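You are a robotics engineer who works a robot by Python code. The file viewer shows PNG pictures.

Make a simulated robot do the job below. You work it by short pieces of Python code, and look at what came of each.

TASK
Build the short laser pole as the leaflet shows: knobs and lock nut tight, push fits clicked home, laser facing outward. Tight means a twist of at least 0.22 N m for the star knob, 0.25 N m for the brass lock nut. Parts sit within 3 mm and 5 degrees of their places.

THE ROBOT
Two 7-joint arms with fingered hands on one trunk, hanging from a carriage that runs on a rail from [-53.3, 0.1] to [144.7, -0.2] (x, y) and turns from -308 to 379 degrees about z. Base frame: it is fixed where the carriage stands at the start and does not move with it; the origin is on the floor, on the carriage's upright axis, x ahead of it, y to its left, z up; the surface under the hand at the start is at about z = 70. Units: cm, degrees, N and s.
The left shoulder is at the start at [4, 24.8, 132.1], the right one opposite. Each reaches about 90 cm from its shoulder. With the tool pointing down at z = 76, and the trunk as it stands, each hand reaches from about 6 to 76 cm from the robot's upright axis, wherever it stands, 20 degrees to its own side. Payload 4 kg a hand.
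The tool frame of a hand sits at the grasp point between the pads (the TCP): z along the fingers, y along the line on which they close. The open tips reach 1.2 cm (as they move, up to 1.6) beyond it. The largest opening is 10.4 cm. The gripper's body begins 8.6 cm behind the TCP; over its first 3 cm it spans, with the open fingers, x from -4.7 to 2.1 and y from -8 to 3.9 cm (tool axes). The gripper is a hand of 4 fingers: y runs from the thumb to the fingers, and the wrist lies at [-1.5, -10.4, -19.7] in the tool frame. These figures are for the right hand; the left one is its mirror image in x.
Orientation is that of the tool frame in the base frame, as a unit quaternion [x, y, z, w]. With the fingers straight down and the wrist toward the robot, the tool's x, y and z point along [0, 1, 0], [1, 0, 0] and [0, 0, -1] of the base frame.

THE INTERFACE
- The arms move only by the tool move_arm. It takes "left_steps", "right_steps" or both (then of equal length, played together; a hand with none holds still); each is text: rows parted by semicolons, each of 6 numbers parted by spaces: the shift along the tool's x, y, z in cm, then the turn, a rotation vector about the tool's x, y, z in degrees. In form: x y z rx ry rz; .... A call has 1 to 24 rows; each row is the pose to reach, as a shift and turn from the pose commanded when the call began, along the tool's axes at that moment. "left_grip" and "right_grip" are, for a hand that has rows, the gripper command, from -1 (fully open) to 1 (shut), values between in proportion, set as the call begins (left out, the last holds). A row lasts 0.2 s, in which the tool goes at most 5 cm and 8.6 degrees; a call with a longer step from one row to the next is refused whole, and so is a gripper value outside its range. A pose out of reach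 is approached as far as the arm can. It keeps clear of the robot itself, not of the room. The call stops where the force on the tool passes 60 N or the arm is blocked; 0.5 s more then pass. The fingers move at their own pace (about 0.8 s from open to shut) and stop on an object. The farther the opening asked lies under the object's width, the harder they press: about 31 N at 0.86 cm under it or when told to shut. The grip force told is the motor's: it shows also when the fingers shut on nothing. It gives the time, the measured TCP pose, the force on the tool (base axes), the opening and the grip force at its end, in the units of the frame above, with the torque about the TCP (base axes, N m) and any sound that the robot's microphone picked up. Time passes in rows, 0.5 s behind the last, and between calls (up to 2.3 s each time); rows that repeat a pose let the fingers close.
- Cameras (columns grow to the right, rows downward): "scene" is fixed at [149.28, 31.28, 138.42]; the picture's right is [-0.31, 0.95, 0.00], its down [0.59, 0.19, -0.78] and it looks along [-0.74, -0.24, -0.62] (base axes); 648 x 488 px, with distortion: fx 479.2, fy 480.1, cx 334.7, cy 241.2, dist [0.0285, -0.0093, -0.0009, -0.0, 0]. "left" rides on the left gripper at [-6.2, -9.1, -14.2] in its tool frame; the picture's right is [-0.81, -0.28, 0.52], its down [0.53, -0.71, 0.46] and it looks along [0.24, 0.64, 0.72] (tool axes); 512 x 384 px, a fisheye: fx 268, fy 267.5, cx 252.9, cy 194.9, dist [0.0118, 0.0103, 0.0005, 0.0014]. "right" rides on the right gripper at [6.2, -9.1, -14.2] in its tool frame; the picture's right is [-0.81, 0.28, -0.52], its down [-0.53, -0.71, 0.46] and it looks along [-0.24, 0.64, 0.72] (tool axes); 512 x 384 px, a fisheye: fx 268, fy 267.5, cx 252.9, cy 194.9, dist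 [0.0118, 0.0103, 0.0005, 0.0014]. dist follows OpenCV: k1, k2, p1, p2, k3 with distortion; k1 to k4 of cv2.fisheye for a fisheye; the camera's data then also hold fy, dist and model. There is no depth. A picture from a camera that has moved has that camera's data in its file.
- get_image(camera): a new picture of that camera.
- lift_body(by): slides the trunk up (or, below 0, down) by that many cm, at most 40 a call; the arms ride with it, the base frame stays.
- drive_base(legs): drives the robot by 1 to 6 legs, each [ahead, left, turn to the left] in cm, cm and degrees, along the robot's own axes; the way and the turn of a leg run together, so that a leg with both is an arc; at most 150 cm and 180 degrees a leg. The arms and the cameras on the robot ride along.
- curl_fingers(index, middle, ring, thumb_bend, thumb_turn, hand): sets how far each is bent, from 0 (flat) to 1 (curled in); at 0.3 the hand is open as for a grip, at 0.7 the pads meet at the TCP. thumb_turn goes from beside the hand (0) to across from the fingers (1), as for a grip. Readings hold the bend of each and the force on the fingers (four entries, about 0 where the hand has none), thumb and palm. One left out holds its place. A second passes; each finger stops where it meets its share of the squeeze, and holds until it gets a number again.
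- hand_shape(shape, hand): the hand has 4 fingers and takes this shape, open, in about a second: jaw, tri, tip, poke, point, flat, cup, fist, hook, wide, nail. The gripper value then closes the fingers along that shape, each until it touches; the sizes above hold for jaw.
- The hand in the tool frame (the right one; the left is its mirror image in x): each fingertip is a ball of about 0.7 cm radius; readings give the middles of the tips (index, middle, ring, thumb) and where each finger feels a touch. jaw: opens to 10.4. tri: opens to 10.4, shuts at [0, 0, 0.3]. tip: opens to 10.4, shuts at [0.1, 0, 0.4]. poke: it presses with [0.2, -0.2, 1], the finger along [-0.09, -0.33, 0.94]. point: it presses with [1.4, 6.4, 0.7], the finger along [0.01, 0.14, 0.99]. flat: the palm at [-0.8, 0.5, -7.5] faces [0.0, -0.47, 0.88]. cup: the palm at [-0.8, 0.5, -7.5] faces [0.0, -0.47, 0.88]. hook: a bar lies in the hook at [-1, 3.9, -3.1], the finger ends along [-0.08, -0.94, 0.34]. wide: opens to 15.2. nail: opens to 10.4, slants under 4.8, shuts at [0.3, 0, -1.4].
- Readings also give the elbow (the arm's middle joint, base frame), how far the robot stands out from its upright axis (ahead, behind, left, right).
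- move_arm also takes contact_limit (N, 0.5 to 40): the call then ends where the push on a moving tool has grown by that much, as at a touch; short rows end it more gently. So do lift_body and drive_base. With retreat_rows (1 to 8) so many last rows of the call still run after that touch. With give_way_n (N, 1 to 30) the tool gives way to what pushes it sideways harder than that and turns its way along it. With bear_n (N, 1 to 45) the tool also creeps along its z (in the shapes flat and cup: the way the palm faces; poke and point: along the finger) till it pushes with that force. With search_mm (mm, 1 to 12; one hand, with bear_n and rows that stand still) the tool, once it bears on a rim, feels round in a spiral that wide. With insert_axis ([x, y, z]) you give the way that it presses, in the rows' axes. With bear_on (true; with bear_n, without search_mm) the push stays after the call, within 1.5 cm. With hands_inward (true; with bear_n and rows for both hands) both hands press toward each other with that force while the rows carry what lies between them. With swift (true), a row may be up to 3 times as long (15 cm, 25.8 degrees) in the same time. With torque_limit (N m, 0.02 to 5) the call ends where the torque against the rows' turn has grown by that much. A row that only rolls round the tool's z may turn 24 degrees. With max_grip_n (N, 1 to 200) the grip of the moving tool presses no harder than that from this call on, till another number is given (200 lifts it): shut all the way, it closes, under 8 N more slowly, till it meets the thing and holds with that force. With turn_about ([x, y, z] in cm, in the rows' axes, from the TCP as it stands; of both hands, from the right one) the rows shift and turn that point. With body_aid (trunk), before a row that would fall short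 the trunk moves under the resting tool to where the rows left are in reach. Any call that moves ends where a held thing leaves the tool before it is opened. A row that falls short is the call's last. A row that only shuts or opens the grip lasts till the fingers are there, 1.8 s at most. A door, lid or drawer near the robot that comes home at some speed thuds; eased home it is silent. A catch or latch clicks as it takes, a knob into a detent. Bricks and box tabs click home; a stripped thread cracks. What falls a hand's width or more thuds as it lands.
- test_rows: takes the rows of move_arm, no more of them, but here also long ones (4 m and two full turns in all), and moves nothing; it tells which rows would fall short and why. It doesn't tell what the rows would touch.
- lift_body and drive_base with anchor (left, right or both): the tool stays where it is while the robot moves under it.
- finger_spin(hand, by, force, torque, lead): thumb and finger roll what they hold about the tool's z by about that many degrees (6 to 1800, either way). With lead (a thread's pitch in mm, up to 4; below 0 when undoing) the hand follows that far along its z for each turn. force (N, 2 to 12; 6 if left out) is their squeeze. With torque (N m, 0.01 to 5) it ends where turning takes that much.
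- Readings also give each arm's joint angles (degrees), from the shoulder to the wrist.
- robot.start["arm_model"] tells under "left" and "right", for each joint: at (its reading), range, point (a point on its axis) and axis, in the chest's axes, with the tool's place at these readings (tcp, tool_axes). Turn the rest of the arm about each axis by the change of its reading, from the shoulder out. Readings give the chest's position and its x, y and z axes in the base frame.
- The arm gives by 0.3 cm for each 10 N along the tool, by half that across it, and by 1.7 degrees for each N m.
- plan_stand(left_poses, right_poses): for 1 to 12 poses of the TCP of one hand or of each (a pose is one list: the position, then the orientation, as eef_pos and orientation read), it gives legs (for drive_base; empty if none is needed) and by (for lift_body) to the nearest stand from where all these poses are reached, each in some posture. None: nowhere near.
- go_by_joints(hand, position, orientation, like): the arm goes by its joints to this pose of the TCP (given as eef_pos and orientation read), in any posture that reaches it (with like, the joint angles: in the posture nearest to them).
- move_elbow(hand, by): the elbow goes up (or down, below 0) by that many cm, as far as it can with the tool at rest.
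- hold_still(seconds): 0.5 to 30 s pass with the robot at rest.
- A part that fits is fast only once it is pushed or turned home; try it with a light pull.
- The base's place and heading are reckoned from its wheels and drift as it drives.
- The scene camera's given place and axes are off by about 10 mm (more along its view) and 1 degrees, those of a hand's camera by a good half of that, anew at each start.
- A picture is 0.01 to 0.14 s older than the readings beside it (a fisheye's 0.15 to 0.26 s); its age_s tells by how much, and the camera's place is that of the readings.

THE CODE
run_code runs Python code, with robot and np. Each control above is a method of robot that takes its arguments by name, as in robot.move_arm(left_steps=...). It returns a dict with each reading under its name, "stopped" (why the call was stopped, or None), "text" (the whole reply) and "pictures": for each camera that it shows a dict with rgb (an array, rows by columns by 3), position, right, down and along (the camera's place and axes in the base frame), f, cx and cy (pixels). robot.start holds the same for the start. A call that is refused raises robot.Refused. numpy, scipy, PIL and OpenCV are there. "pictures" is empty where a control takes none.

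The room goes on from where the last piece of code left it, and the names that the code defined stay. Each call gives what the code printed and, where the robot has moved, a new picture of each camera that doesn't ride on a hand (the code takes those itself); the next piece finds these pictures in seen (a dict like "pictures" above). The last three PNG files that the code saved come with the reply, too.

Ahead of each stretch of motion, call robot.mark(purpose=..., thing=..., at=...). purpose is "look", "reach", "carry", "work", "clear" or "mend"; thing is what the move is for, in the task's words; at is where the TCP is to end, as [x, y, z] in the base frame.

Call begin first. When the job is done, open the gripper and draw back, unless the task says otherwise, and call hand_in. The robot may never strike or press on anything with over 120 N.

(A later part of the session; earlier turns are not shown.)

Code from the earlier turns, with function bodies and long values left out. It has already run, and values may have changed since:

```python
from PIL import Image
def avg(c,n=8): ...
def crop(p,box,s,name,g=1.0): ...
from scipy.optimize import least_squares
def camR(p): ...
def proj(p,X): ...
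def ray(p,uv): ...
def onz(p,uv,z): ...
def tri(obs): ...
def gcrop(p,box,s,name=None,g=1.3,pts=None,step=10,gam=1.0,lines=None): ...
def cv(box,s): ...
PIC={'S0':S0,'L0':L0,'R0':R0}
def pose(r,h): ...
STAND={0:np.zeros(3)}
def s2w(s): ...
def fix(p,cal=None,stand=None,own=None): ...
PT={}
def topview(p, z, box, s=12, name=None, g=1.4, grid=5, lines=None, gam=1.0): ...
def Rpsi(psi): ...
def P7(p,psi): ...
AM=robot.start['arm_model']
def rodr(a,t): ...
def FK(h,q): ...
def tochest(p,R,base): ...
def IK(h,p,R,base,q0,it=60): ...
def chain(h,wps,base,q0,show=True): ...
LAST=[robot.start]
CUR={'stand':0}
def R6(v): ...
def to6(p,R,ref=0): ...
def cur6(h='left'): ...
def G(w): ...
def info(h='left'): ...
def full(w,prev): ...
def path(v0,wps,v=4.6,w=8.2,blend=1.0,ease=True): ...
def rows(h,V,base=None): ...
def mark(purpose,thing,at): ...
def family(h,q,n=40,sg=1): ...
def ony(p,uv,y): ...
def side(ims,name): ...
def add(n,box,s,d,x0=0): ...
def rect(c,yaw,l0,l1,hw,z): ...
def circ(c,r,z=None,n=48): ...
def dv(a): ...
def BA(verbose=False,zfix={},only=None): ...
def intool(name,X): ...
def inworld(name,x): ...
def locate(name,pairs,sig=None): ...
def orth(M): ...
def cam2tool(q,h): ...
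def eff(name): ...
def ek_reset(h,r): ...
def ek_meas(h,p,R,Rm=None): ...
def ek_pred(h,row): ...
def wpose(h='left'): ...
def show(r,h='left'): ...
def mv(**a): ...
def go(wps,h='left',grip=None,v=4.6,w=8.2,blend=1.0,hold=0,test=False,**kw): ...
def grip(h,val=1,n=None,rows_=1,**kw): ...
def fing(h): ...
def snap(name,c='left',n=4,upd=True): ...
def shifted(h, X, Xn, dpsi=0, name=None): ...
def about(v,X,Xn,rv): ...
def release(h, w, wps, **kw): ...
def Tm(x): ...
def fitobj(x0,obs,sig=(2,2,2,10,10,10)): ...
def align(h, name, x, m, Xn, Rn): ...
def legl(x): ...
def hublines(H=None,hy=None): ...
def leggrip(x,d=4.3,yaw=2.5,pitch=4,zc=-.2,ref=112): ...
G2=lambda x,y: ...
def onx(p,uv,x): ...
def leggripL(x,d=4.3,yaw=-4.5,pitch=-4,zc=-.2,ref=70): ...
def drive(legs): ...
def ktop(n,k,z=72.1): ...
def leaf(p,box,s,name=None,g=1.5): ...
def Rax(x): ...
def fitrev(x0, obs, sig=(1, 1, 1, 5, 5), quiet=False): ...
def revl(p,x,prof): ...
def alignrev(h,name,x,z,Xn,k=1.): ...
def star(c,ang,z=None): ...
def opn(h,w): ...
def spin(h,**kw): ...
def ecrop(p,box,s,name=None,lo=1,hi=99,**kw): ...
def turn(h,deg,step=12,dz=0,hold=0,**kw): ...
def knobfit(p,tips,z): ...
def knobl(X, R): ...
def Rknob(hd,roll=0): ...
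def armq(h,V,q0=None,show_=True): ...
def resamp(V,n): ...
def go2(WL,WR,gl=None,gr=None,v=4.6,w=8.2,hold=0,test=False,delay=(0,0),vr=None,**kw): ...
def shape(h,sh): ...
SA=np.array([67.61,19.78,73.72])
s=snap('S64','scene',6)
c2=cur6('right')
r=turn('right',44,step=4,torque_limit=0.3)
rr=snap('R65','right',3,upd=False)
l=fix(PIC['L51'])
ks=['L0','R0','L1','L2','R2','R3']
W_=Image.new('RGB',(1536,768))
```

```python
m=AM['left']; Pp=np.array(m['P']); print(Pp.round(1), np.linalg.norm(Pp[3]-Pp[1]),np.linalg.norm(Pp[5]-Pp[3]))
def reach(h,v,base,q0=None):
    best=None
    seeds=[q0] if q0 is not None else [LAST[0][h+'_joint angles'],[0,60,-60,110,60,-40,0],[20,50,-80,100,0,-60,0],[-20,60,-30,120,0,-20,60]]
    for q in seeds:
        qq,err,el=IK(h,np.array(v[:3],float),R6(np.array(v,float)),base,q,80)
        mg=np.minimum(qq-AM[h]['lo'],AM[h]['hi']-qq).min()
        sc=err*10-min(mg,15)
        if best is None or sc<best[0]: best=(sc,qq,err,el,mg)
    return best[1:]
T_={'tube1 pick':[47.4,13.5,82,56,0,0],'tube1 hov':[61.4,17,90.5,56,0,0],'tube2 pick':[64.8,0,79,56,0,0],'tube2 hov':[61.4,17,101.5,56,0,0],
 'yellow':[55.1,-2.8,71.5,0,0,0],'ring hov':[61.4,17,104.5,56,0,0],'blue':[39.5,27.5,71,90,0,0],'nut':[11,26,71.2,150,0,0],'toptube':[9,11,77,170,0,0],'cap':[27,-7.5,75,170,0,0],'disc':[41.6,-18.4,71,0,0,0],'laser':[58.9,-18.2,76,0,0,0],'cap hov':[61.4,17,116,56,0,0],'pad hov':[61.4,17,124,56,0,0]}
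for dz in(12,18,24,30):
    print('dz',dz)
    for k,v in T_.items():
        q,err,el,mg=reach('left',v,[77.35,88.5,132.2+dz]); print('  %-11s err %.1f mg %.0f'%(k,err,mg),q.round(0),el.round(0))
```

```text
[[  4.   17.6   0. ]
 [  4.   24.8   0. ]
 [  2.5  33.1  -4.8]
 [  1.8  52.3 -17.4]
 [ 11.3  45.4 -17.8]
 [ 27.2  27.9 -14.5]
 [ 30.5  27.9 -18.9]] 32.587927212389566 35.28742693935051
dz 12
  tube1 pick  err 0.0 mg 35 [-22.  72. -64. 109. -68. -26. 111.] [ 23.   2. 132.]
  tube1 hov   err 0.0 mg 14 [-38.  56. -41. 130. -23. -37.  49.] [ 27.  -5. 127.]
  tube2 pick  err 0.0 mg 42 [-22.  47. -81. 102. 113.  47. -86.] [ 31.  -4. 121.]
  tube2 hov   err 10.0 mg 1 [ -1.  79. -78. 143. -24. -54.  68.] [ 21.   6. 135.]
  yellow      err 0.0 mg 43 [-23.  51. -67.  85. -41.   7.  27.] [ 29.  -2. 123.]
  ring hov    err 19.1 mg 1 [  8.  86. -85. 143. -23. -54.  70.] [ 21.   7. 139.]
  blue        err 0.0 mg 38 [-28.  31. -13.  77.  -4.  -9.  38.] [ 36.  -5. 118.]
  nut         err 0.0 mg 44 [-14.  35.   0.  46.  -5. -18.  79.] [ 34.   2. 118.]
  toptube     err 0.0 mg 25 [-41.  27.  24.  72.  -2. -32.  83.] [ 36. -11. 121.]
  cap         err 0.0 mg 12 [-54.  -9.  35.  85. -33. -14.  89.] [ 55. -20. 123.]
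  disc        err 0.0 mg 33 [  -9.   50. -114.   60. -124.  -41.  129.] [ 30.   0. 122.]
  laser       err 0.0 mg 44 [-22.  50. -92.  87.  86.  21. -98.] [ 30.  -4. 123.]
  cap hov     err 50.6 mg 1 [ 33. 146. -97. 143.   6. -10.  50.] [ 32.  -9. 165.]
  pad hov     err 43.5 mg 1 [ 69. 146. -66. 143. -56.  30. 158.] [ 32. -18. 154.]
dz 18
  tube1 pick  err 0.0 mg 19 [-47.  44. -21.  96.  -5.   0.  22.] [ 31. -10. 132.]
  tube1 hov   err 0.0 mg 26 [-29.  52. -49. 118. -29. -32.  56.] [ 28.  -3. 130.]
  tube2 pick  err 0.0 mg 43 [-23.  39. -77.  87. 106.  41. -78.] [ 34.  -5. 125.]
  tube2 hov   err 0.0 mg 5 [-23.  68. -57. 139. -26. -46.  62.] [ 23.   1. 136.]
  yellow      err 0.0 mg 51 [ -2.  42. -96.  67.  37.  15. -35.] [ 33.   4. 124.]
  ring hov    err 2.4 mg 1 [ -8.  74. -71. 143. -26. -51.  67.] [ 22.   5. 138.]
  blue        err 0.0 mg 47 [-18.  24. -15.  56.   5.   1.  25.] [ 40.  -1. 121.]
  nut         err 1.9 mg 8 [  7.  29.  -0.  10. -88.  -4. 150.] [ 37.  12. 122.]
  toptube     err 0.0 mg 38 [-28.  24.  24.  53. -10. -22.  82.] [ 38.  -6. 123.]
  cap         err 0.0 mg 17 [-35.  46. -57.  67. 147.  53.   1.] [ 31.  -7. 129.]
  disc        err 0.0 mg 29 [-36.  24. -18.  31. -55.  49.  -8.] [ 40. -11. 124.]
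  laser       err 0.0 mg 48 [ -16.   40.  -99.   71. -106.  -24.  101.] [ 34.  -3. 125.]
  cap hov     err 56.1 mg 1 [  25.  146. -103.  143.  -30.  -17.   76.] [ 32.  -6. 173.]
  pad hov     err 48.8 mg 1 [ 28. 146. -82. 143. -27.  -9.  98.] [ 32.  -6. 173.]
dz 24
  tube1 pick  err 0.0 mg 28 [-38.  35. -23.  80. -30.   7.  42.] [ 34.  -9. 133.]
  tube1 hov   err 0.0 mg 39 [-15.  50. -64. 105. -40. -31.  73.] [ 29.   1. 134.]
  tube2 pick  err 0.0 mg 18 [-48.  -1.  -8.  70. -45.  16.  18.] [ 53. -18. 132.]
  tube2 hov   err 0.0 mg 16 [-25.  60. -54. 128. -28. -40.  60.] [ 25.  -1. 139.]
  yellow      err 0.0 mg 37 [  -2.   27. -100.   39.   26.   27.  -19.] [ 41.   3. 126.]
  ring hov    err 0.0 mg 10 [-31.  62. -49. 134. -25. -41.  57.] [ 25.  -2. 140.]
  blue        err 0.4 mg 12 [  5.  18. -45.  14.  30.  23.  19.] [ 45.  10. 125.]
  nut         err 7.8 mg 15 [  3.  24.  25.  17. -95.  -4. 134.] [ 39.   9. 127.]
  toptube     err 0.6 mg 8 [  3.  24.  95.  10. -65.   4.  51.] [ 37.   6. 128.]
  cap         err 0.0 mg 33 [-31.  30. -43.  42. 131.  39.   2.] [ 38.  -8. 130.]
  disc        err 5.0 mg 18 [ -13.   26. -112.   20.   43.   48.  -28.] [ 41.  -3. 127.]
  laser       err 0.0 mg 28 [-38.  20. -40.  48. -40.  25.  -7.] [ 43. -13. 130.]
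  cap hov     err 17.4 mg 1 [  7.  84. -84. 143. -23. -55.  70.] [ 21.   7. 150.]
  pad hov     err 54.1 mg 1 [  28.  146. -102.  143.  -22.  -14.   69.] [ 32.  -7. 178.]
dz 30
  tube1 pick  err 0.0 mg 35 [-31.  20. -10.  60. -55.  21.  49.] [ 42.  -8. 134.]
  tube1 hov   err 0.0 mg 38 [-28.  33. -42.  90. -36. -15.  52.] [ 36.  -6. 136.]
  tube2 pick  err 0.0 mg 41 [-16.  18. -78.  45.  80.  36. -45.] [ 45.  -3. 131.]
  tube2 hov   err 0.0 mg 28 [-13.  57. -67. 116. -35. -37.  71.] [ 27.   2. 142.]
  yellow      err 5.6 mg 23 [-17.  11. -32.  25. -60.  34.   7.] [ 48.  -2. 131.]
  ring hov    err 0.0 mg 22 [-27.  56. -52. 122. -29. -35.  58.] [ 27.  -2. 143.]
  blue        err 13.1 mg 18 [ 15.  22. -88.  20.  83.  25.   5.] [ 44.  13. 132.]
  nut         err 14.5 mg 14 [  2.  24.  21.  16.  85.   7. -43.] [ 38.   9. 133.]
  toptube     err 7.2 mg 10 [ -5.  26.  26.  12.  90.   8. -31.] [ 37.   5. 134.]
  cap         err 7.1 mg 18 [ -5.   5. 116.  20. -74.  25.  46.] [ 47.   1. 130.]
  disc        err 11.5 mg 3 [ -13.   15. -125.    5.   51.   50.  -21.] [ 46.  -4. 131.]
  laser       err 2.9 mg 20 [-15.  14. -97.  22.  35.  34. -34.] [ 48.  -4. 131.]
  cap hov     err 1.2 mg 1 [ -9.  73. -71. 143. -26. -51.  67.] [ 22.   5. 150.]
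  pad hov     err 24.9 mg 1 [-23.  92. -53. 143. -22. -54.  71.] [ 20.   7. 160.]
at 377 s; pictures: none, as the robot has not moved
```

```python
def lean(psi,th,h='left'):
    # tilt about the pinch axis so that the camera side is up
    xd=np.array([-np.sin(np.radians(psi)),np.cos(np.radians(psi))])*(1 if h=='left' else -1)  # body leans toward xd
    ax=np.array([-xd[1],xd[0]])*th
    return [psi,ax[0],ax[1]]
print(R6([0,0,0]+lean(30,35)).apply([0,0,1]))
TL={'tube1 pick':[47.4,13.5,82,20,0,0],'tube1 hov':[61.4,17,90.5,20,0,0],'tube2 pick':[64.8,0,79,0,0,0],'tube2 hov':[61.4,17,101.5,0,0,0],
 'yellow':[55.1,-2.8,71.5]+lean(0,35),'ring hov':[61.4,17,104.5]+lean(10,35),'ring down':[61.4,17,90]+lean(10,35),'blue':[39.5,27.5,71]+lean(60,35),'nut':[11,26,71.2,90,0,0],'nut on':[61.4,17,98,0,0,0],'toptube':[9,11,77,90,0,0],'cap':[27,-7.5,75,30,0,0],'disc':[41.6,-18.4,71,-30,0,0],'laser':[58.9,-18.2,76,-30,0,0],'cap hov':[61.4,17,116,-20,0,0],'pad hov':[61.4,17,124,-20,0,0]}
TR={'br pick':[111.2,4,71.3,-38,0,0],'br hov':[56.9,17.5,104,-96,0,0],'br hov2':[56.9,17.5,104,264,0,0],'br hov3':[61.4,12.5,104,0,0,0],'batt':[80.6,2.5,74,90,0,0],'batt in':[56.5,17.5,103,174,0,0]}
for X_,dz in((50,10),(45,10),(55,12)):
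    print('X',X_,'dz',dz)
    for h,TT in(('left',TL),('right',TR)):
      for k,v in TT.items():
        q,err,el,mg=reach(h,v,[X_,88.5,132.2+dz]); print('  %-11s err %.1f mg %.0f'%(k,err,mg),q.round(0),el.round(0))
```

```text
[ 0.29 -0.5  -0.82]
X 50 dz 10
  tube1 pick  err 0.0 mg 31 [ -2.  43. -77. 113.  -3. -34.  16.] [  6.   5. 116.]
  tube1 hov   err 0.0 mg 31 [  5.  21. -78. 113.   2. -57.  12.] [ 16.   8. 111.]
  tube2 pick  err 0.0 mg 36 [ -5.  13. -87.  89.  -5. -39.   0.] [ 21.   2. 110.]
  tube2 hov   err 0.0 mg 17 [ 18.  21. -77. 127.  26. -72.  -4.] [ 17.  15. 113.]
  yellow      err 0.0 mg 40 [ -2.  17. -77.  70.  70. -38. -51.] [ 19.   4. 110.]
  ring hov    err 0.0 mg 25 [ 35.  26. -79. 119.  68. -57.  10.] [ 14.  23. 118.]
  ring down   err 0.0 mg 44 [ 17.  21. -72.  97.  66. -53. -15.] [ 17.  15. 113.]
  blue        err 0.0 mg 49 [ -8.  26. -36.  68. 100. -29. -57.] [ 13.   3. 112.]
  nut         err 0.0 mg 35 [  4.  60. -79.  83. 129.  31. -48.] [ -1.   7. 123.]
  nut on      err 0.0 mg 22 [ 22.  23. -83. 122.  25. -64.  -1.] [ 16.  17. 113.]
  toptube     err 0.0 mg 46 [-10.  73. -85.  98. 115.  48. -35.] [ -5.   4. 130.]
  cap         err 0.0 mg 48 [-18.  58. -91.  94.  87.  34. -72.] [ -1.  -1. 123.]
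  disc        err 0.0 mg 39 [  -5.   33. -108.   83.  -14.  -17.   -6.] [ 10.   2. 114.]
  laser       err 0.0 mg 38 [-19.  15. -90.  81.   2. -35. -36.] [ 20.  -6. 112.]
  cap hov     err 0.0 mg 11 [ 52.  15. -79. 133.  62. -77.  -0.] [ 20.  31. 123.]
  pad hov     err 0.0 mg 10 [ 68.  13. -75. 134.  76. -75.   8.] [ 22.  35. 131.]
  br pick     err 0.0 mg 28 [-24.   5.  41.  72. -21. -58. 101.] [ 79.  -8. 112.]
  br hov      err 0.0 mg 17 [ 55.  35. -92. 127.  90. -86. -85.] [ 92.  26. 126.]
  br hov2     err 0.0 mg 17 [ 55.  35. -92. 127.  90. -86. -85.] [ 92.  26. 126.]
  br hov3     err 0.0 mg 6 [ -53.  -10.  -50.  136.  -79. -109.  104.] [ 67. -21. 122.]
  batt        err 0.0 mg 40 [-26.  57. -72.  95. -69. -52. 132.] [100.  -5. 124.]
  batt in     err 4.2 mg 1 [  9.  57. -64. 143.  37. -58. -11.] [101.   7. 123.]
X 45 dz 10
  tube1 pick  err 0.0 mg 35 [ -1.  34. -77. 109.  -3. -39.  15.] [  4.   5. 114.]
  tube1 hov   err 0.0 mg 35 [  3.  12. -76. 106.   0. -59.  10.] [ 17.   7. 110.]
  tube2 pick  err 0.0 mg 27 [ -9.   4. -83.  81.  -5. -39.  -6.] [ 21.  -0. 110.]
  tube2 hov   err 0.0 mg 25 [ 23.  12. -81. 119.  25. -72.   1.] [ 17.  18. 113.]
  yellow      err 0.0 mg 32 [  2.   9. -83.  63.  71. -35. -47.] [ 18.   6. 110.]
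  ring hov    err 0.0 mg 32 [ 26.  15. -72. 112.  61. -65.   8.] [ 15.  20. 114.]
  ring down   err 0.0 mg 38 [ 29.  15. -85.  90.  70. -45.  -8.] [ 16.  20. 114.]
  blue        err 0.0 mg 56 [ 19.  33. -89.  68.  21.   9.  58.] [  5.  15. 115.]
  nut         err 0.0 mg 33 [-33.  30. -13.  86. -15. -15.  48.] [  4.  -8. 117.]
  nut on      err 0.0 mg 29 [ 23.  13. -84. 115.  24. -66.   1.] [ 16.  18. 113.]
  toptube     err 0.0 mg 39 [-25.  67. -67. 102. -62. -47. 133.] [ -9.   0. 128.]
  cap         err 0.0 mg 46 [-20.  53. -88.  95.  96.  33. -84.] [ -4.  -2. 121.]
  disc        err 0.0 mg 46 [-20.  28. -87.  80.   8. -21. -44.] [  8.  -5. 114.]
  laser       err 0.0 mg 29 [-18.   6. -90.  74.   2. -35. -35.] [ 20.  -6. 111.]
  cap hov     err 0.0 mg 19 [ 58.   7. -83. 125.  62. -73.   3.] [ 20.  32. 125.]
  pad hov     err 0.0 mg 18 [ 74.   5. -79. 126.  76. -70.  10.] [ 21.  36. 134.]
  br pick     err 0.0 mg 34 [-21.  11.  42.  64. -18. -55.  99.] [ 78.  -6. 112.]
  br hov      err 0.0 mg 13 [  71.   43. -108.  131.  -83.   75.   89.] [ 91.  27. 133.]
  br hov2     err 0.0 mg 13 [  71.   43. -108.  131.  -83.   75.   89.] [ 91.  27. 133.]
  br hov3     err 0.0 mg 1 [ -55.   -5.  -44.  143.  -74. -107.  102.] [ 64. -22. 122.]
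  batt        err 0.0 mg 32 [-27.  61. -72.  92. -73. -50. 140.] [ 97.  -5. 126.]
  batt in     err 6.9 mg 1 [  7.  71. -60. 143.  44. -48. -16.] [100.   6. 129.]
X 55 dz 12
  tube1 pick  err 0.0 mg 33 [-13.  46. -64. 111.   6. -27.   2.] [  9.   1. 120.]
  tube1 hov   err 0.0 mg 28 [  5.  30. -77. 116.   3. -51.  13.] [ 17.   8. 115.]
  tube2 pick  err 0.0 mg 42 [-12.  19. -79.  92.  -3. -34. -10.] [ 22.  -1. 113.]
  tube2 hov   err 0.0 mg 13 [ 13.  30. -74. 131.  27. -67.  -8.] [ 17.  13. 116.]
  yellow      err 0.0 mg 45 [  3.  22. -85.  68.  84. -33. -59.] [ 21.   7. 113.]
  ring hov    err 0.0 mg 22 [ 31.  35. -78. 122.  71. -55.   3.] [ 14.  20. 120.]
  ring down   err 0.0 mg 46 [ 16.  28. -72.  98.  71. -51. -21.] [ 18.  14. 116.]
  blue        err 0.0 mg 58 [ 18.  38. -87.  60.   8.  22.  71.] [ 13.  14. 118.]
  nut         err 0.0 mg 50 [  1.  58. -75.  72. 114.  25. -33.] [  4.   7. 125.]
  nut on      err 0.0 mg 18 [ 16.  32. -79. 126.  26. -60.  -7.] [ 16.  14. 116.]
  toptube     err 0.0 mg 56 [-10.  72. -85.  88. 107.  44. -24.] [  0.   3. 131.]
  cap         err 0.0 mg 49 [-17.  59. -91.  86.  75.  35. -57.] [  4.  -1. 126.]
  disc        err 0.0 mg 37 [  -4.   36. -110.   79.  -29.  -11.   10.] [ 14.   2. 116.]
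  laser       err 0.0 mg 43 [  -9.   20. -102.   82.   -1.  -29.  -20.] [ 22.  -1. 113.]
  cap hov     err 0.0 mg 4 [ 46.  26. -77. 140.  60. -77.  -6.] [ 19.  27. 123.]
  pad hov     err 0.0 mg 2 [ 62.  23. -73. 142.  75. -76.   4.] [ 21.  33. 130.]
  br pick     err 0.0 mg 24 [-25.   1.  37.  73. -26. -57. 107.] [ 82.  -8. 114.]
  br hov      err 0.0 mg 25 [ 56.  25. -95. 119.  90. -82. -83.] [ 92.  28. 127.]
  br hov2     err 0.0 mg 25 [ 56.  25. -95. 119.  90. -82. -83.] [ 92.  28. 127.]
  br hov3     err 0.0 mg 5 [ -51.  -14.  -53.  126.  -80. -110.  110.] [ 69. -19. 123.]
  batt        err 0.0 mg 37 [-29.  48. -67.  91. -70. -50. 125.] [102.  -8. 123.]
  batt in     err 0.0 mg 4 [ 10.  45. -69. 140.  30. -63.  -8.] [101.   8. 120.]
at 377 s; pictures: none, as the robot has not moved
```

```python
c0=cur6('right'); mark('clear','star knob',[104,12,81])
r=opn('right',4.5)
W=[np.r_[c0[:2],79.5,c0[3],0,0],[84,17,81,70,0,0],[104,12,81,55,0,0]]
t=go(W,'right',test=True)
if 'every row' in t:
    r=go(W,'right')
    if not r['stopped']:
        mark('reach','long tube',[47.4,13.5,82])
        r=robot.lift_body(by=10); 
        for h in('left','right'): ek_reset(h,r); show(r,h)
        if not r['stopped']:
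            r=robot.drive_base(legs=[[0.7,27.4,0]],anchor='both'); s_=max(STAND)+1; STAND[s_]=STAND[CUR['stand']].copy(); CUR['stand']=s_
            for h in('left','right'): ek_reset(h,r); show(r,h)
            print(r['robot x, y, heading'],r['chest position'],r['left_elbow'],r['right_elbow'])
l=snap('L66','left',4); rr=snap('R66','right',4); s=snap('S66','scene',6)
gcrop(l,(0,0,512,384),2,'a.png',g=1.2,step=50); gcrop(rr,(0,0,512,384),2,'b.png',g=1.2,step=50)
```

```text
t 378.6 stop: None | est [67.61 19.74 74.89 81.97  0.3   0.21] meas [67.62 19.73 74.89 81.65  0.25  0.21] F [-0.06, 0.39, -0.2] T [0.03, 0.02, 0.02] w 4.53 gf 0.0
10 rows: every row is in reach
t 381.0 stop: None | est [103.89  11.9   80.9   54.82  -0.     0.12] meas [103.74  11.91  80.86  54.62  -0.04   0.25] F [0.3, 0.0, 0.3] T [0.01, 0.0, -0.02] w 4.53 gf 0.1
t 382.8 stop: None | est [48.03 24.13 90.14 19.94 -0.09  0.07] meas [48.03 24.13 90.14 19.94 -0.09  0.07] F [0.5, -0.9, -0.9] T [0.04, 0.04, -0.02] w 3.02 gf 0.0
t 382.8 stop: None | est [103.8   11.91  91.04  54.62  -0.18   0.18] meas [103.8   11.91  91.04  54.62  -0.18   0.18] F [-0.8, -0.8, -0.4] T [-0.04, -0.01, 0.0] w 4.53 gf 0.0
t 389.0 stop: None | est [48.05 24.18 90.18 19.78  0.07  0.09] meas [48.05 24.18 90.18 19.78  0.07  0.09] F [-0.8, 0.5, 0.0] T [0.02, 0.0, 0.03] w 3.02 gf 0.1
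t 389.0 stop: None | est [103.76  11.89  91.09  54.62  -0.18   0.18] meas [103.76  11.89  91.09  54.62  -0.18   0.18] F [0.1, 0.5, 0.4] T [-0.03, -0.02, 0.01] w 4.53 gf 0.2
[49.96, 0.47, 88.4] [49.91, -0.04, 142.66] [5.15, 12.58, 118.64] [106.66, 10.42, 144.19]
at 389 s; pictures: scene, a.png, b.png
```

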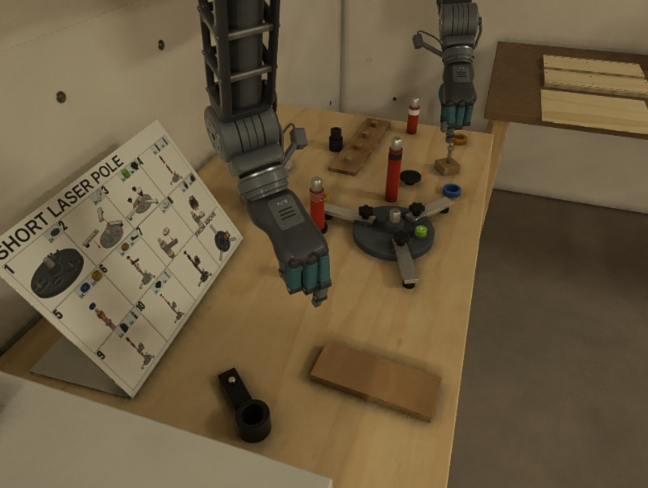

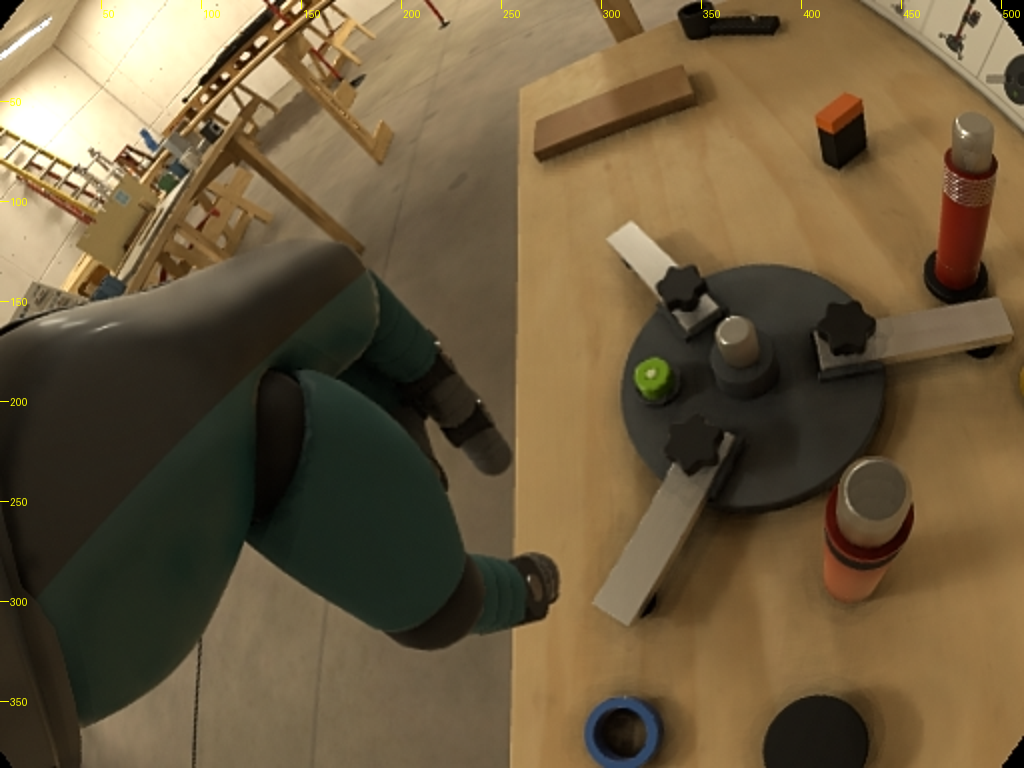

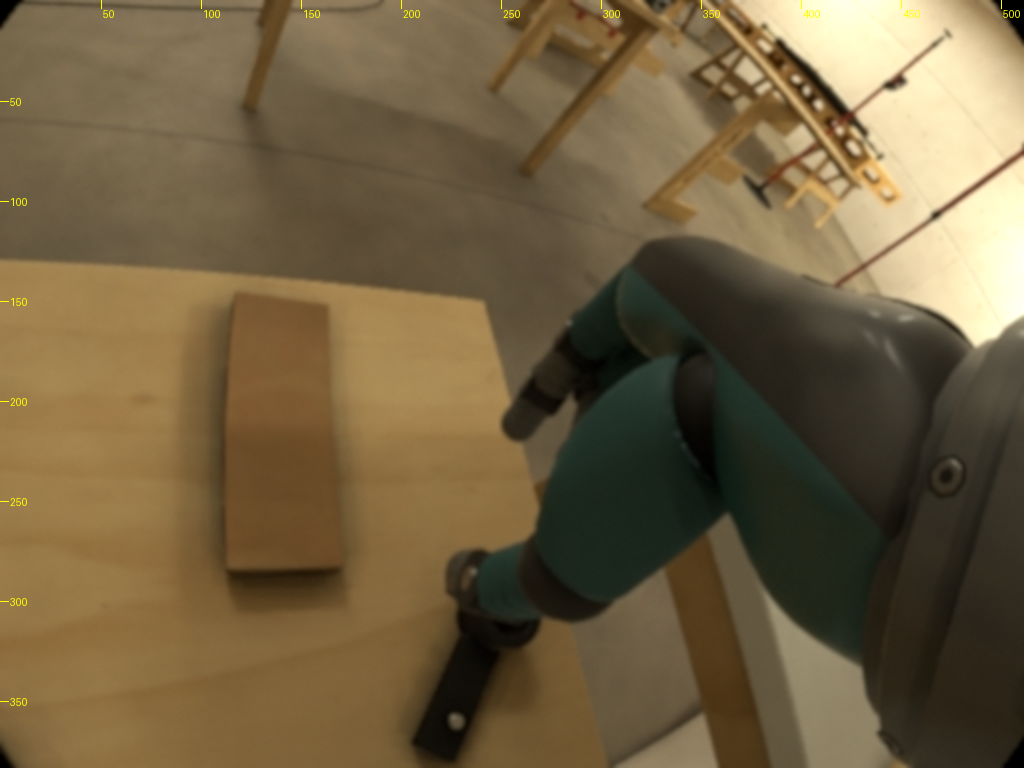

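```python
names=['hubtop','tube1top','tube2top','vial','batt','blue','pad']
for n in names+['brpin','bd1','bd2']: print(n,PT[n])
ims=[]
for n in names:
    u,v=proj(l,PT[n])[0]; ui,vi=int(round(u)),int(round(v))
    hw=24 if n in('tube1top','blue','pad') else 16
    ims.append(gcrop(l,(ui-hw,vi-hw,ui+hw,vi+hw),160/hw,None,g=1.4,pts=[(u,v)],step=5 if hw==16 else 10))
u,v=proj(rr,PT['brpin'])[0]; ui,vi=int(round(u)),int(round(v)); ims.append(gcrop(rr,(ui-16,vi-16,ui+16,vi+16),10,None,g=1.4,pts=[(u,v)],step=5))
W_=Image.new('RGB',(1280,640))
for i,im in enumerate(ims): W_.paste(im,((i%4)*320,(i//4)*320))
W_.save('a.png')
print(proj(l,np.array([PT[n] for n in names])),u,v)
```

```text
hubtop [61.43 17.05 76.71]
tube1top [47.39 13.48 86.72]
tube2top [64.93  0.11 83.55]
vial [88.54 -3.97 71.83]
batt [80.8   2.48 75.25]
blue [39.7  27.52 71.39]
pad [38.26 16.46 71.92]
brpin [108.93   1.08  72.19]
bd1 [103.94  12.45  71.76]
bd2 [105.29  32.49  71.71]
[[365.82 165.89]
 [435.01 245.4 ]
 [485.62  62.26]
 [433.42  39.67]
 [418.36  54.11]
 [309.24 367.08]
 [406.28 373.28]] 228.80048599026222 360.30099810357325
at 389 s; pictures: a.png
```

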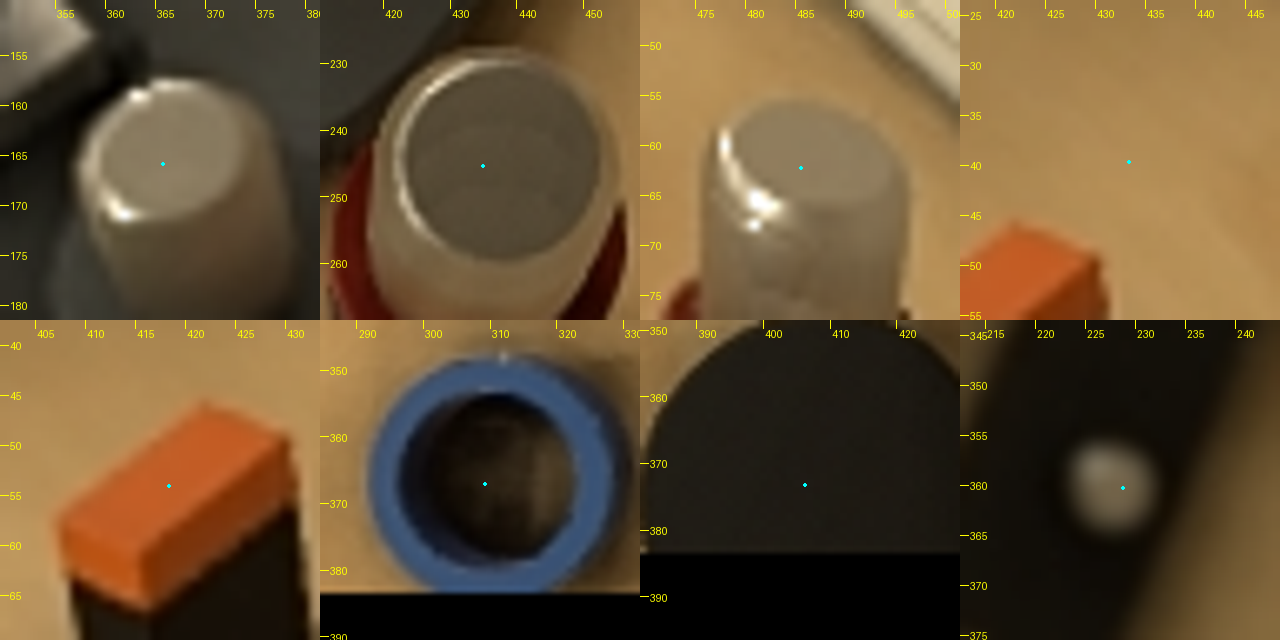

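```python
def fitstand(obs,sig=(.4,.4,.4)):
    k=CUR['stand']; s0=STAND[k].copy(); nm=list(obs)
    def res(x):
        st=dict(STAND); st[k]=x[:3]; out=[(x[:3]-s0)/sig]
        for i,n in enumerate(nm):
            w=x[3+6*i:9+6*i]; o0=PIC[n].get('own',np.zeros(6)); out.append((w-o0)/[.08,.08,.08,.15,.15,.15])
            p=fix(PIC[n],stand=st,own=w)
            for a,uv in obs[n]: out.append((proj(p,PT[a] if isinstance(a,str) else np.array(a))[0]-uv)/.7)
        return np.concatenate(out)
    o=least_squares(res,np.r_[s0,np.zeros(6*len(nm))]); STAND[k]=o.x[:3]; print('stand',s0,'->',o.x[:3],'cost',o.cost,(o.fun[3:]).round(1))
fitstand({'L66':[('hubtop',(366.4,164.6)),('tube1top',(437.3,244.4)),('tube2top',(486.5,61.0)),('batt',(418,53.3)),('blue',(309.8,366.2))],'R66':[('brpin',(227.5,359.5))]})
l=fix(PIC['L66'])
T1=np.array([47.39,13.48,70.0])
mark('reach','long tube',[47.4,13.5,82])
shape('left','tri'); fing('left')
hv=np.r_[T1[:2],89.3,20,0,0]
r=go([[47.5,15,90.2,20,0,0],hv],'left',grip=G(5.4),v=3,hold=2); fing('left')
l=snap('L67','left',4); s=snap('S67','scene',6); print(cur6('left'))
prof=[(1.4,0),(1.4,13.9),(1.08,13.9),(1.08,16.4),(.8,16.72)]
gcrop(l,(200,170,380,350),5.5,'b.png',g=1.3,step=10,lines=revl(l,np.r_[T1,0,0],prof))
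gcrop(s,(360,80,430,210),7,'a.png',g=1.3,step=10,lines=revl(s,np.r_[T1,0,0],prof))
```

```text
stand [ 0.12 -0.13  0.14] -> [ 0.15 -0.04  0.  ] cost 2.554989137022884 [-0.4  0.4 -0.5 -0.1  0.9  0.4  0.   0.5 -0.5 -0.3 -0.5  0.2  0.7 -0.2  0.6  0.8  0.4 -0.3  0.2 -0.4 -0.5 -0.1  0.6  0.2]
t 389.9 stop: None | est [48.14 24.27 90.17 19.75  0.07  0.07] meas [48.1  24.28 90.17 19.79  0.07  0.09] F [-0.2, -0.3, 0.7] T [0.03, -0.03, 0.02] w 9.65 gf 0.1
   tips [[-0.8, 5.83, 0.29], [0.85, 5.27, 0.58], [2.54, -0.72, -5.56], [0.0, -5.9, 0.1]] ff [0.1, 0.0, 0.0, 0.0, 0.0, 0.0] touch None
t 391.9 stop: None | est [47.37 13.46 89.27 19.93  0.04  0.03] meas [47.34 13.4  89.21 19.79  0.07  0.09] F [-0.04, 0.05, -0.11] T [-0.03, -0.01, 0.03] w 5.43 gf 0.0
   tips [[-0.86, 3.48, 0.37], [0.81, 3.47, 0.41], [2.5, -0.73, -5.54], [-0.02, -3.45, 0.28]] ff [0.0, 0.1, 0.0, 0.0, 0.0, 0.0] touch None
[47.37 13.48 89.26 19.92  0.05  0.04]
at 392 s; pictures: scene, b.png, a.png
```

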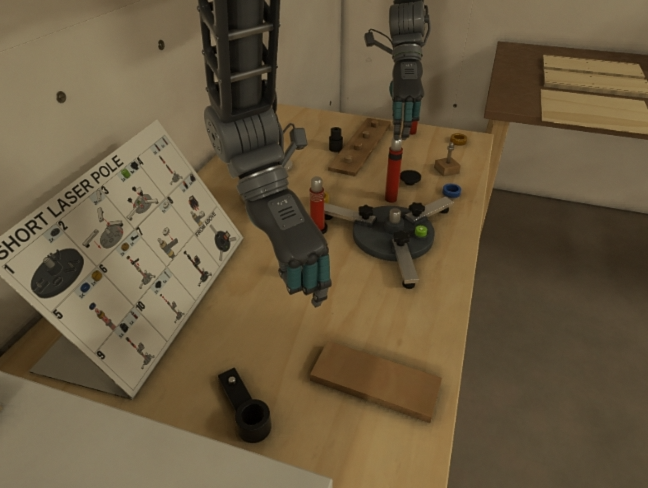

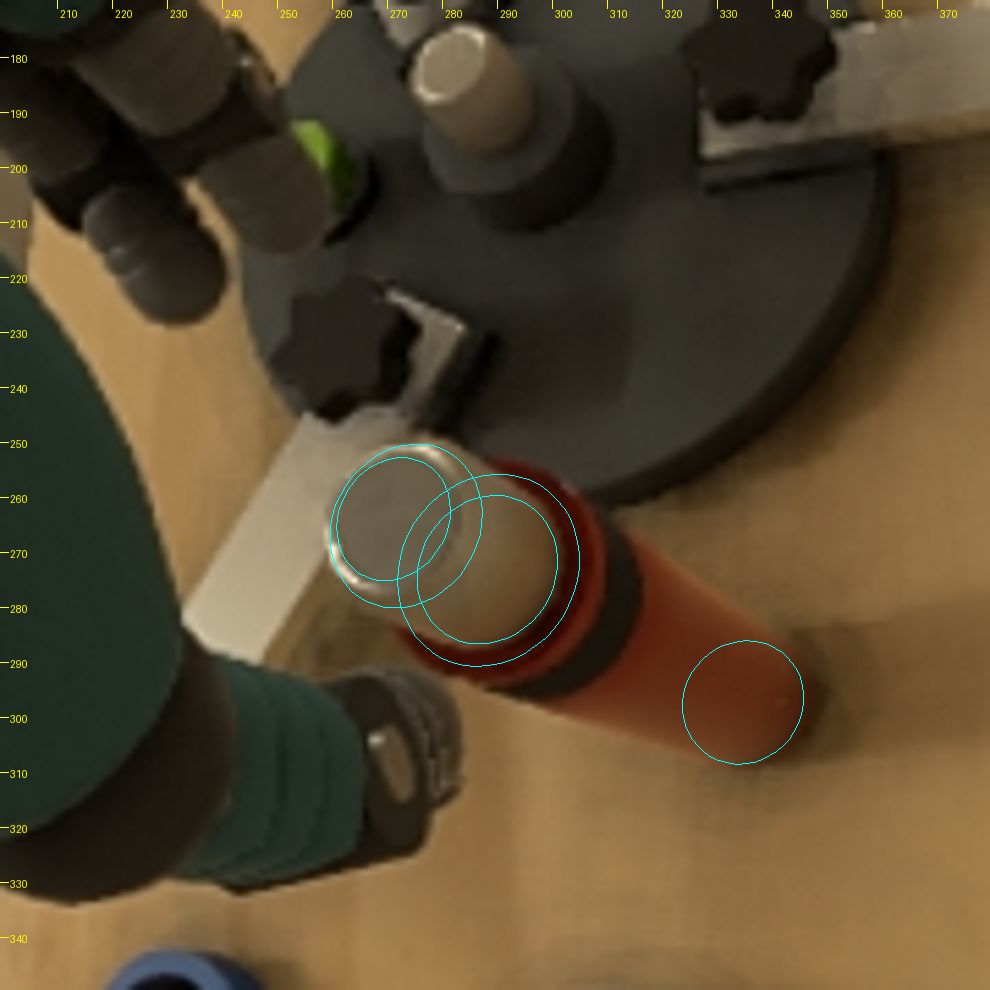

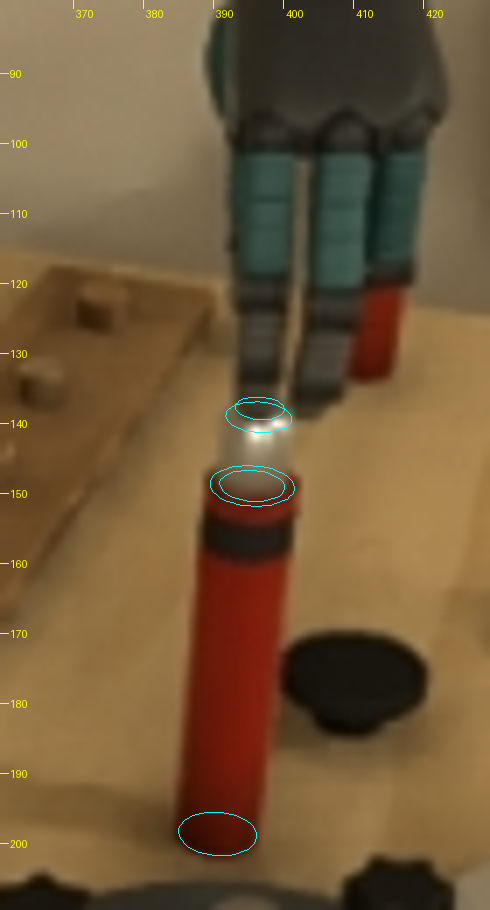

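```python
tg=np.r_[T1[0]+0.03,T1[1]-0.02,81.8,20,0,0]
r=go([tg],'left',v=2.5,hold=1)
grip('left',1,14)
l=snap('L68','left',3); s=snap('S68','scene',3); c0=cur6('left'); print(c0)
prof=[(1.52,0),(1.52,13.9),(1.17,13.9),(.85,16.72)]
gcrop(l,(190,170,370,350),5.5,'b.png',g=1.3,step=10,lines=revl(l,np.r_[T1,0,0],prof))
gcrop(s,(360,100,430,210),8,'a.png',g=1.3,step=10,lines=revl(s,np.r_[T1,0,0],prof))
```

```text
t 393.4 stop: None | est [47.46 13.46 81.77 20.05 -0.01 -0.01] meas [47.56 13.45 81.68 20.21 -0.09  0.07] F [0.1, 0.2, -0.3] T [0.01, -0.01, 0.0] w 5.43 gf 0.0
t 395.3 stop: None | est [47.47 13.46 81.75 20.08  0.01 -0.  ] meas [47.52 13.45 81.66 20.21  0.07  0.09] F [0.01, -0.08, 0.05] T [0.03, 0.02, 0.01] w 2.63 gf 11.3
   tips [[-0.89, 1.85, 0.39], [0.8, 1.87, 0.44], [2.54, -0.7, -6.03], [-0.08, -2.14, 0.24]] ff [4.1, 6.1, 0.0, 0.0, 9.8, 0.0] touch [[-0.61, 1.43, 0.36], [0.72, 1.35, 0.45], None, [-0.08, -1.61, 0.24]]
[47.45 13.47 81.74 20.1   0.01  0.02]
at 395 s; pictures: scene, b.png, a.png
```

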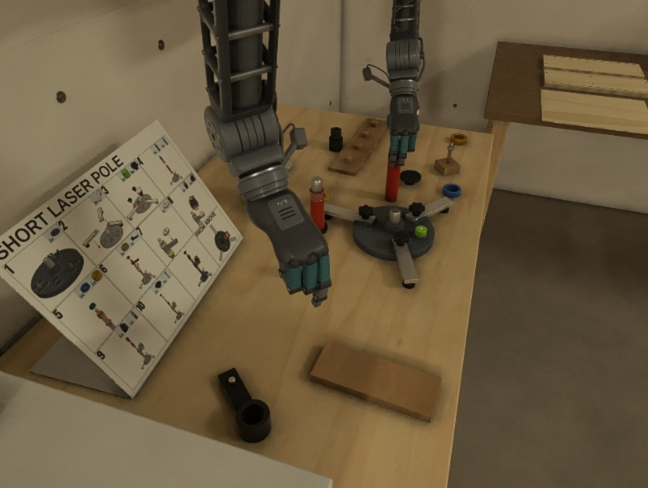

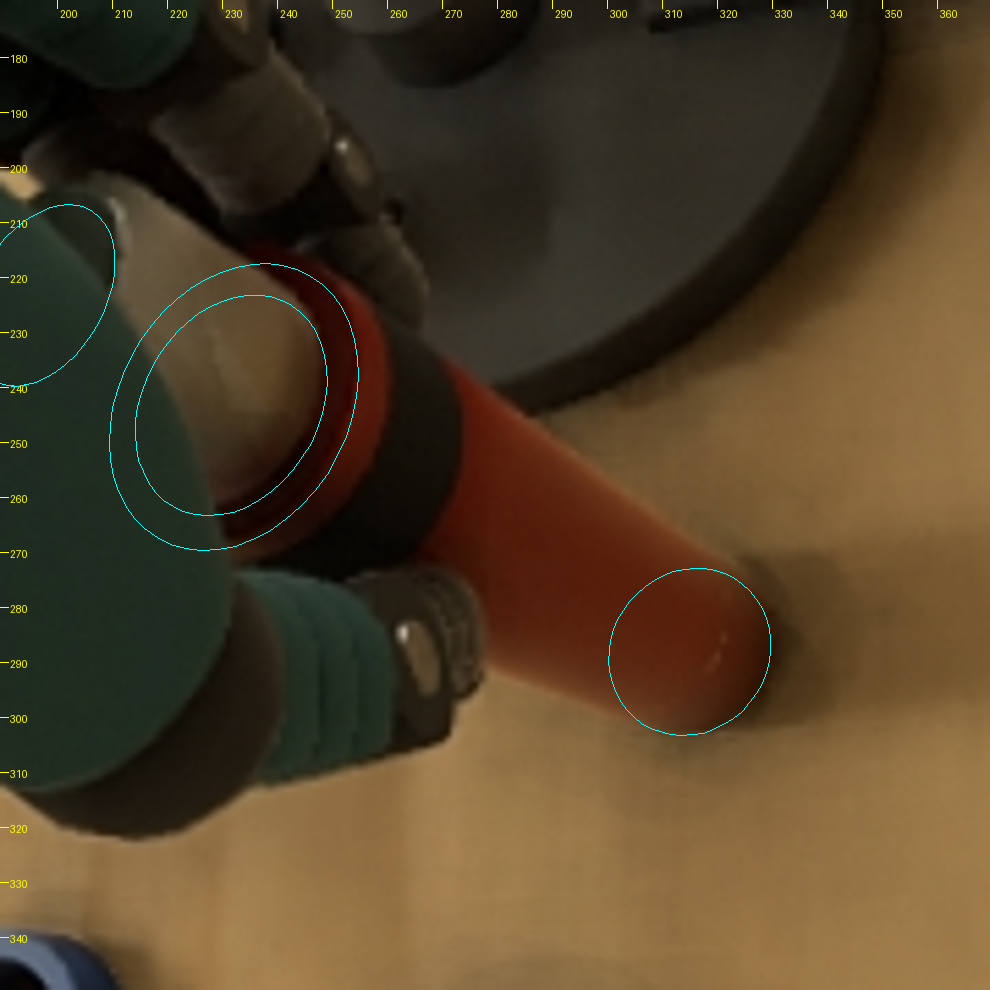

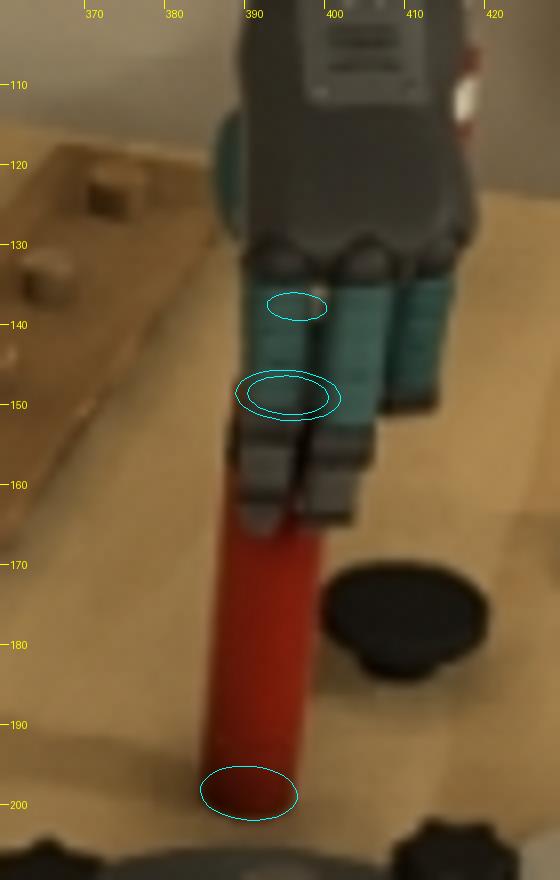

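```python
HB=np.array([61.43,17.05])
mark('carry','long tube',[61.4,17.05,85.7])
hv=np.r_[HB,89.6,40,0,0]
r=go([np.r_[c0[:2],86,20,0,0],[52,14.7,90,27,0,0],[59,16.4,90.3,37,0,0],hv],'left',v=3.5,hold=3); fing('left')
l=snap('L69','left',4); s=snap('S69','scene',6); c1=cur6('left'); print(c1)
x0=np.r_[c1[:2],c1[2]-11.74,0,0]
sp=[(1.17,73.9),(1.17,76.4),(.85,76.72)]
gcrop(l,(210,190,370,350),6,'b.png',g=1.5,step=10,lines=revl(l,x0,prof[:2])+revl(l,np.r_[HB,0,0,0],sp))
gcrop(s,(370,140,430,240),10,'a.png',g=1.4,step=10,lines=revl(s,x0,prof[:2])+revl(s,np.r_[HB,0,0,0],sp))
```

```text
t 397.4 stop: None | est [61.44 17.05 89.57 40.01 -0.04  0.03] meas [61.46 17.02 89.48 40.1  -0.26 -0.01] F [0.08, 0.21, -0.82] T [0.01, 0.01, 0.0] w 2.47 gf 14.3
   tips [[-0.89, 1.85, 0.39], [0.95, 1.89, 0.34], [2.51, -0.36, -6.59], [-0.08, -2.14, 0.24]] ff [5.4, 7.4, 0.0, 0.0, 12.6, 0.0] touch [[-0.69, 1.46, 0.48], [0.75, 1.53, 0.46], None, [-0.09, -1.56, 0.23]]
[61.44 17.02 89.59 40.01 -0.05  0.03]
at 397 s; pictures: scene, b.png, a.png
```

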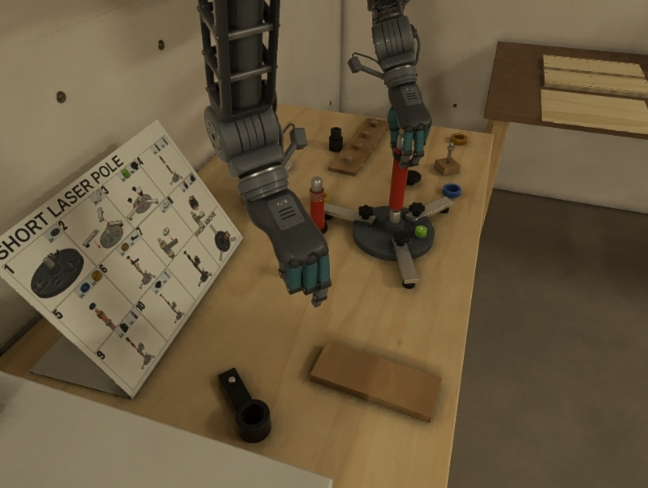

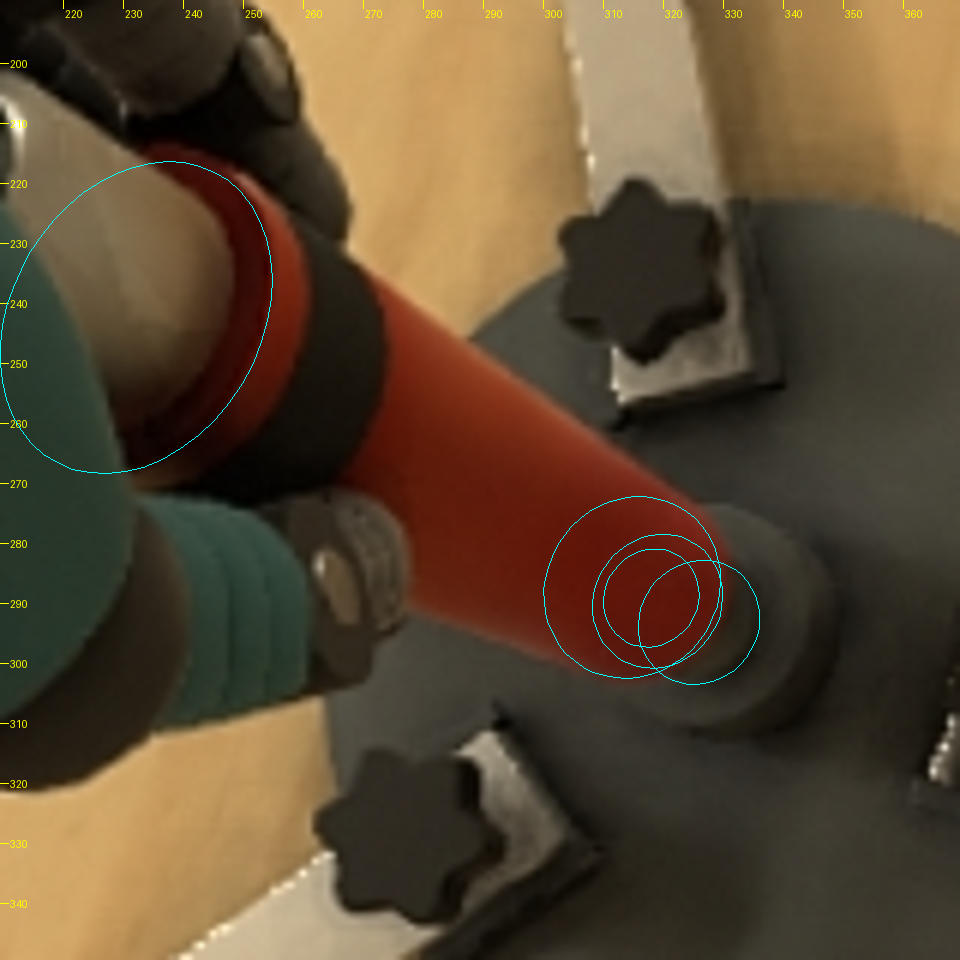

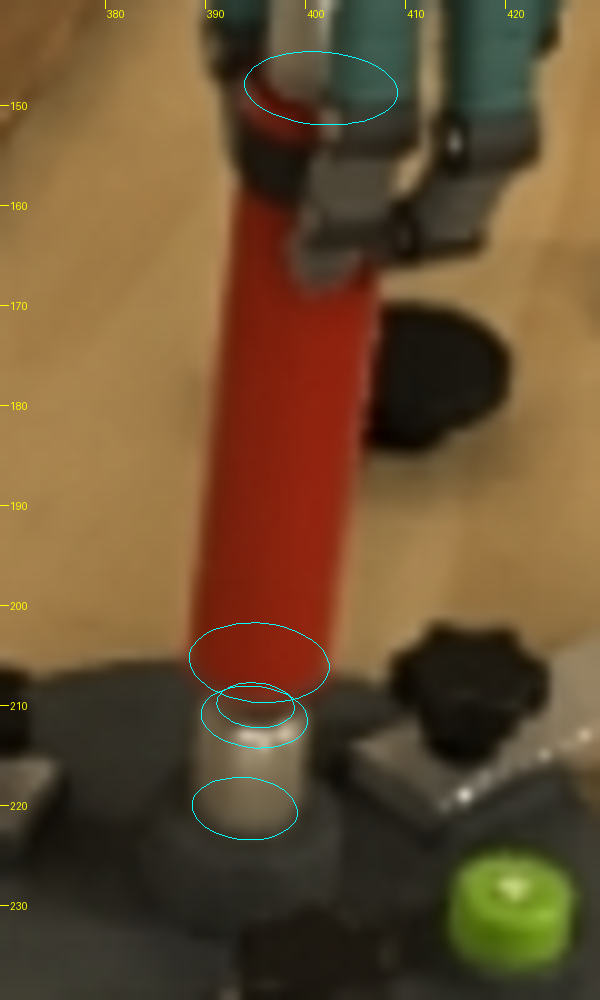

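```python
mark('work','long tube',[61.4,17.05,85.6])
c1=cur6('left'); tg=np.r_[c1[0]-0.04,c1[1]+0.02,0,40,0,0]
V=[np.r_[tg[:2],z,tg[3:]] for z in np.arange(89.1,85.0,-0.35)]
r=mv(left_steps=rows('left',V),contact_limit=14); show(r,'left'); fing('left')
s=snap('S70','scene',6); c1=cur6('left'); x0=np.r_[c1[:2],c1[2]-11.74,0,0]
gcrop(s,(370,140,430,240),10,'a.png',g=1.4,step=10,lines=revl(s,x0,prof[:2])+revl(s,np.r_[HB,0,0,0],sp[:1]))
```

```text
t 400.2 stop: None | est [61.41 17.04 85.33 39.99 -0.02 -0.06] meas [61.46 17.04 85.61 39.95 -0.2  -0.16] F [-0.2, -0.2, 4.8] T [-0.06, 0.05, -0.04] w 2.5 gf 13.6
    {'heard': 'snap'}
   tips [[-0.84, 1.92, 0.31], [0.76, 1.82, 0.38], [2.51, -0.36, -6.59], [-0.08, -2.14, 0.24]] ff [6.5, 9.0, 0.0, 0.0, 14.0, 0.1] touch [[-0.66, 1.42, 0.34], [0.75, 1.42, 0.42], None, [-0.07, -1.59, 0.27]]
at 400 s; pictures: scene, a.png
```

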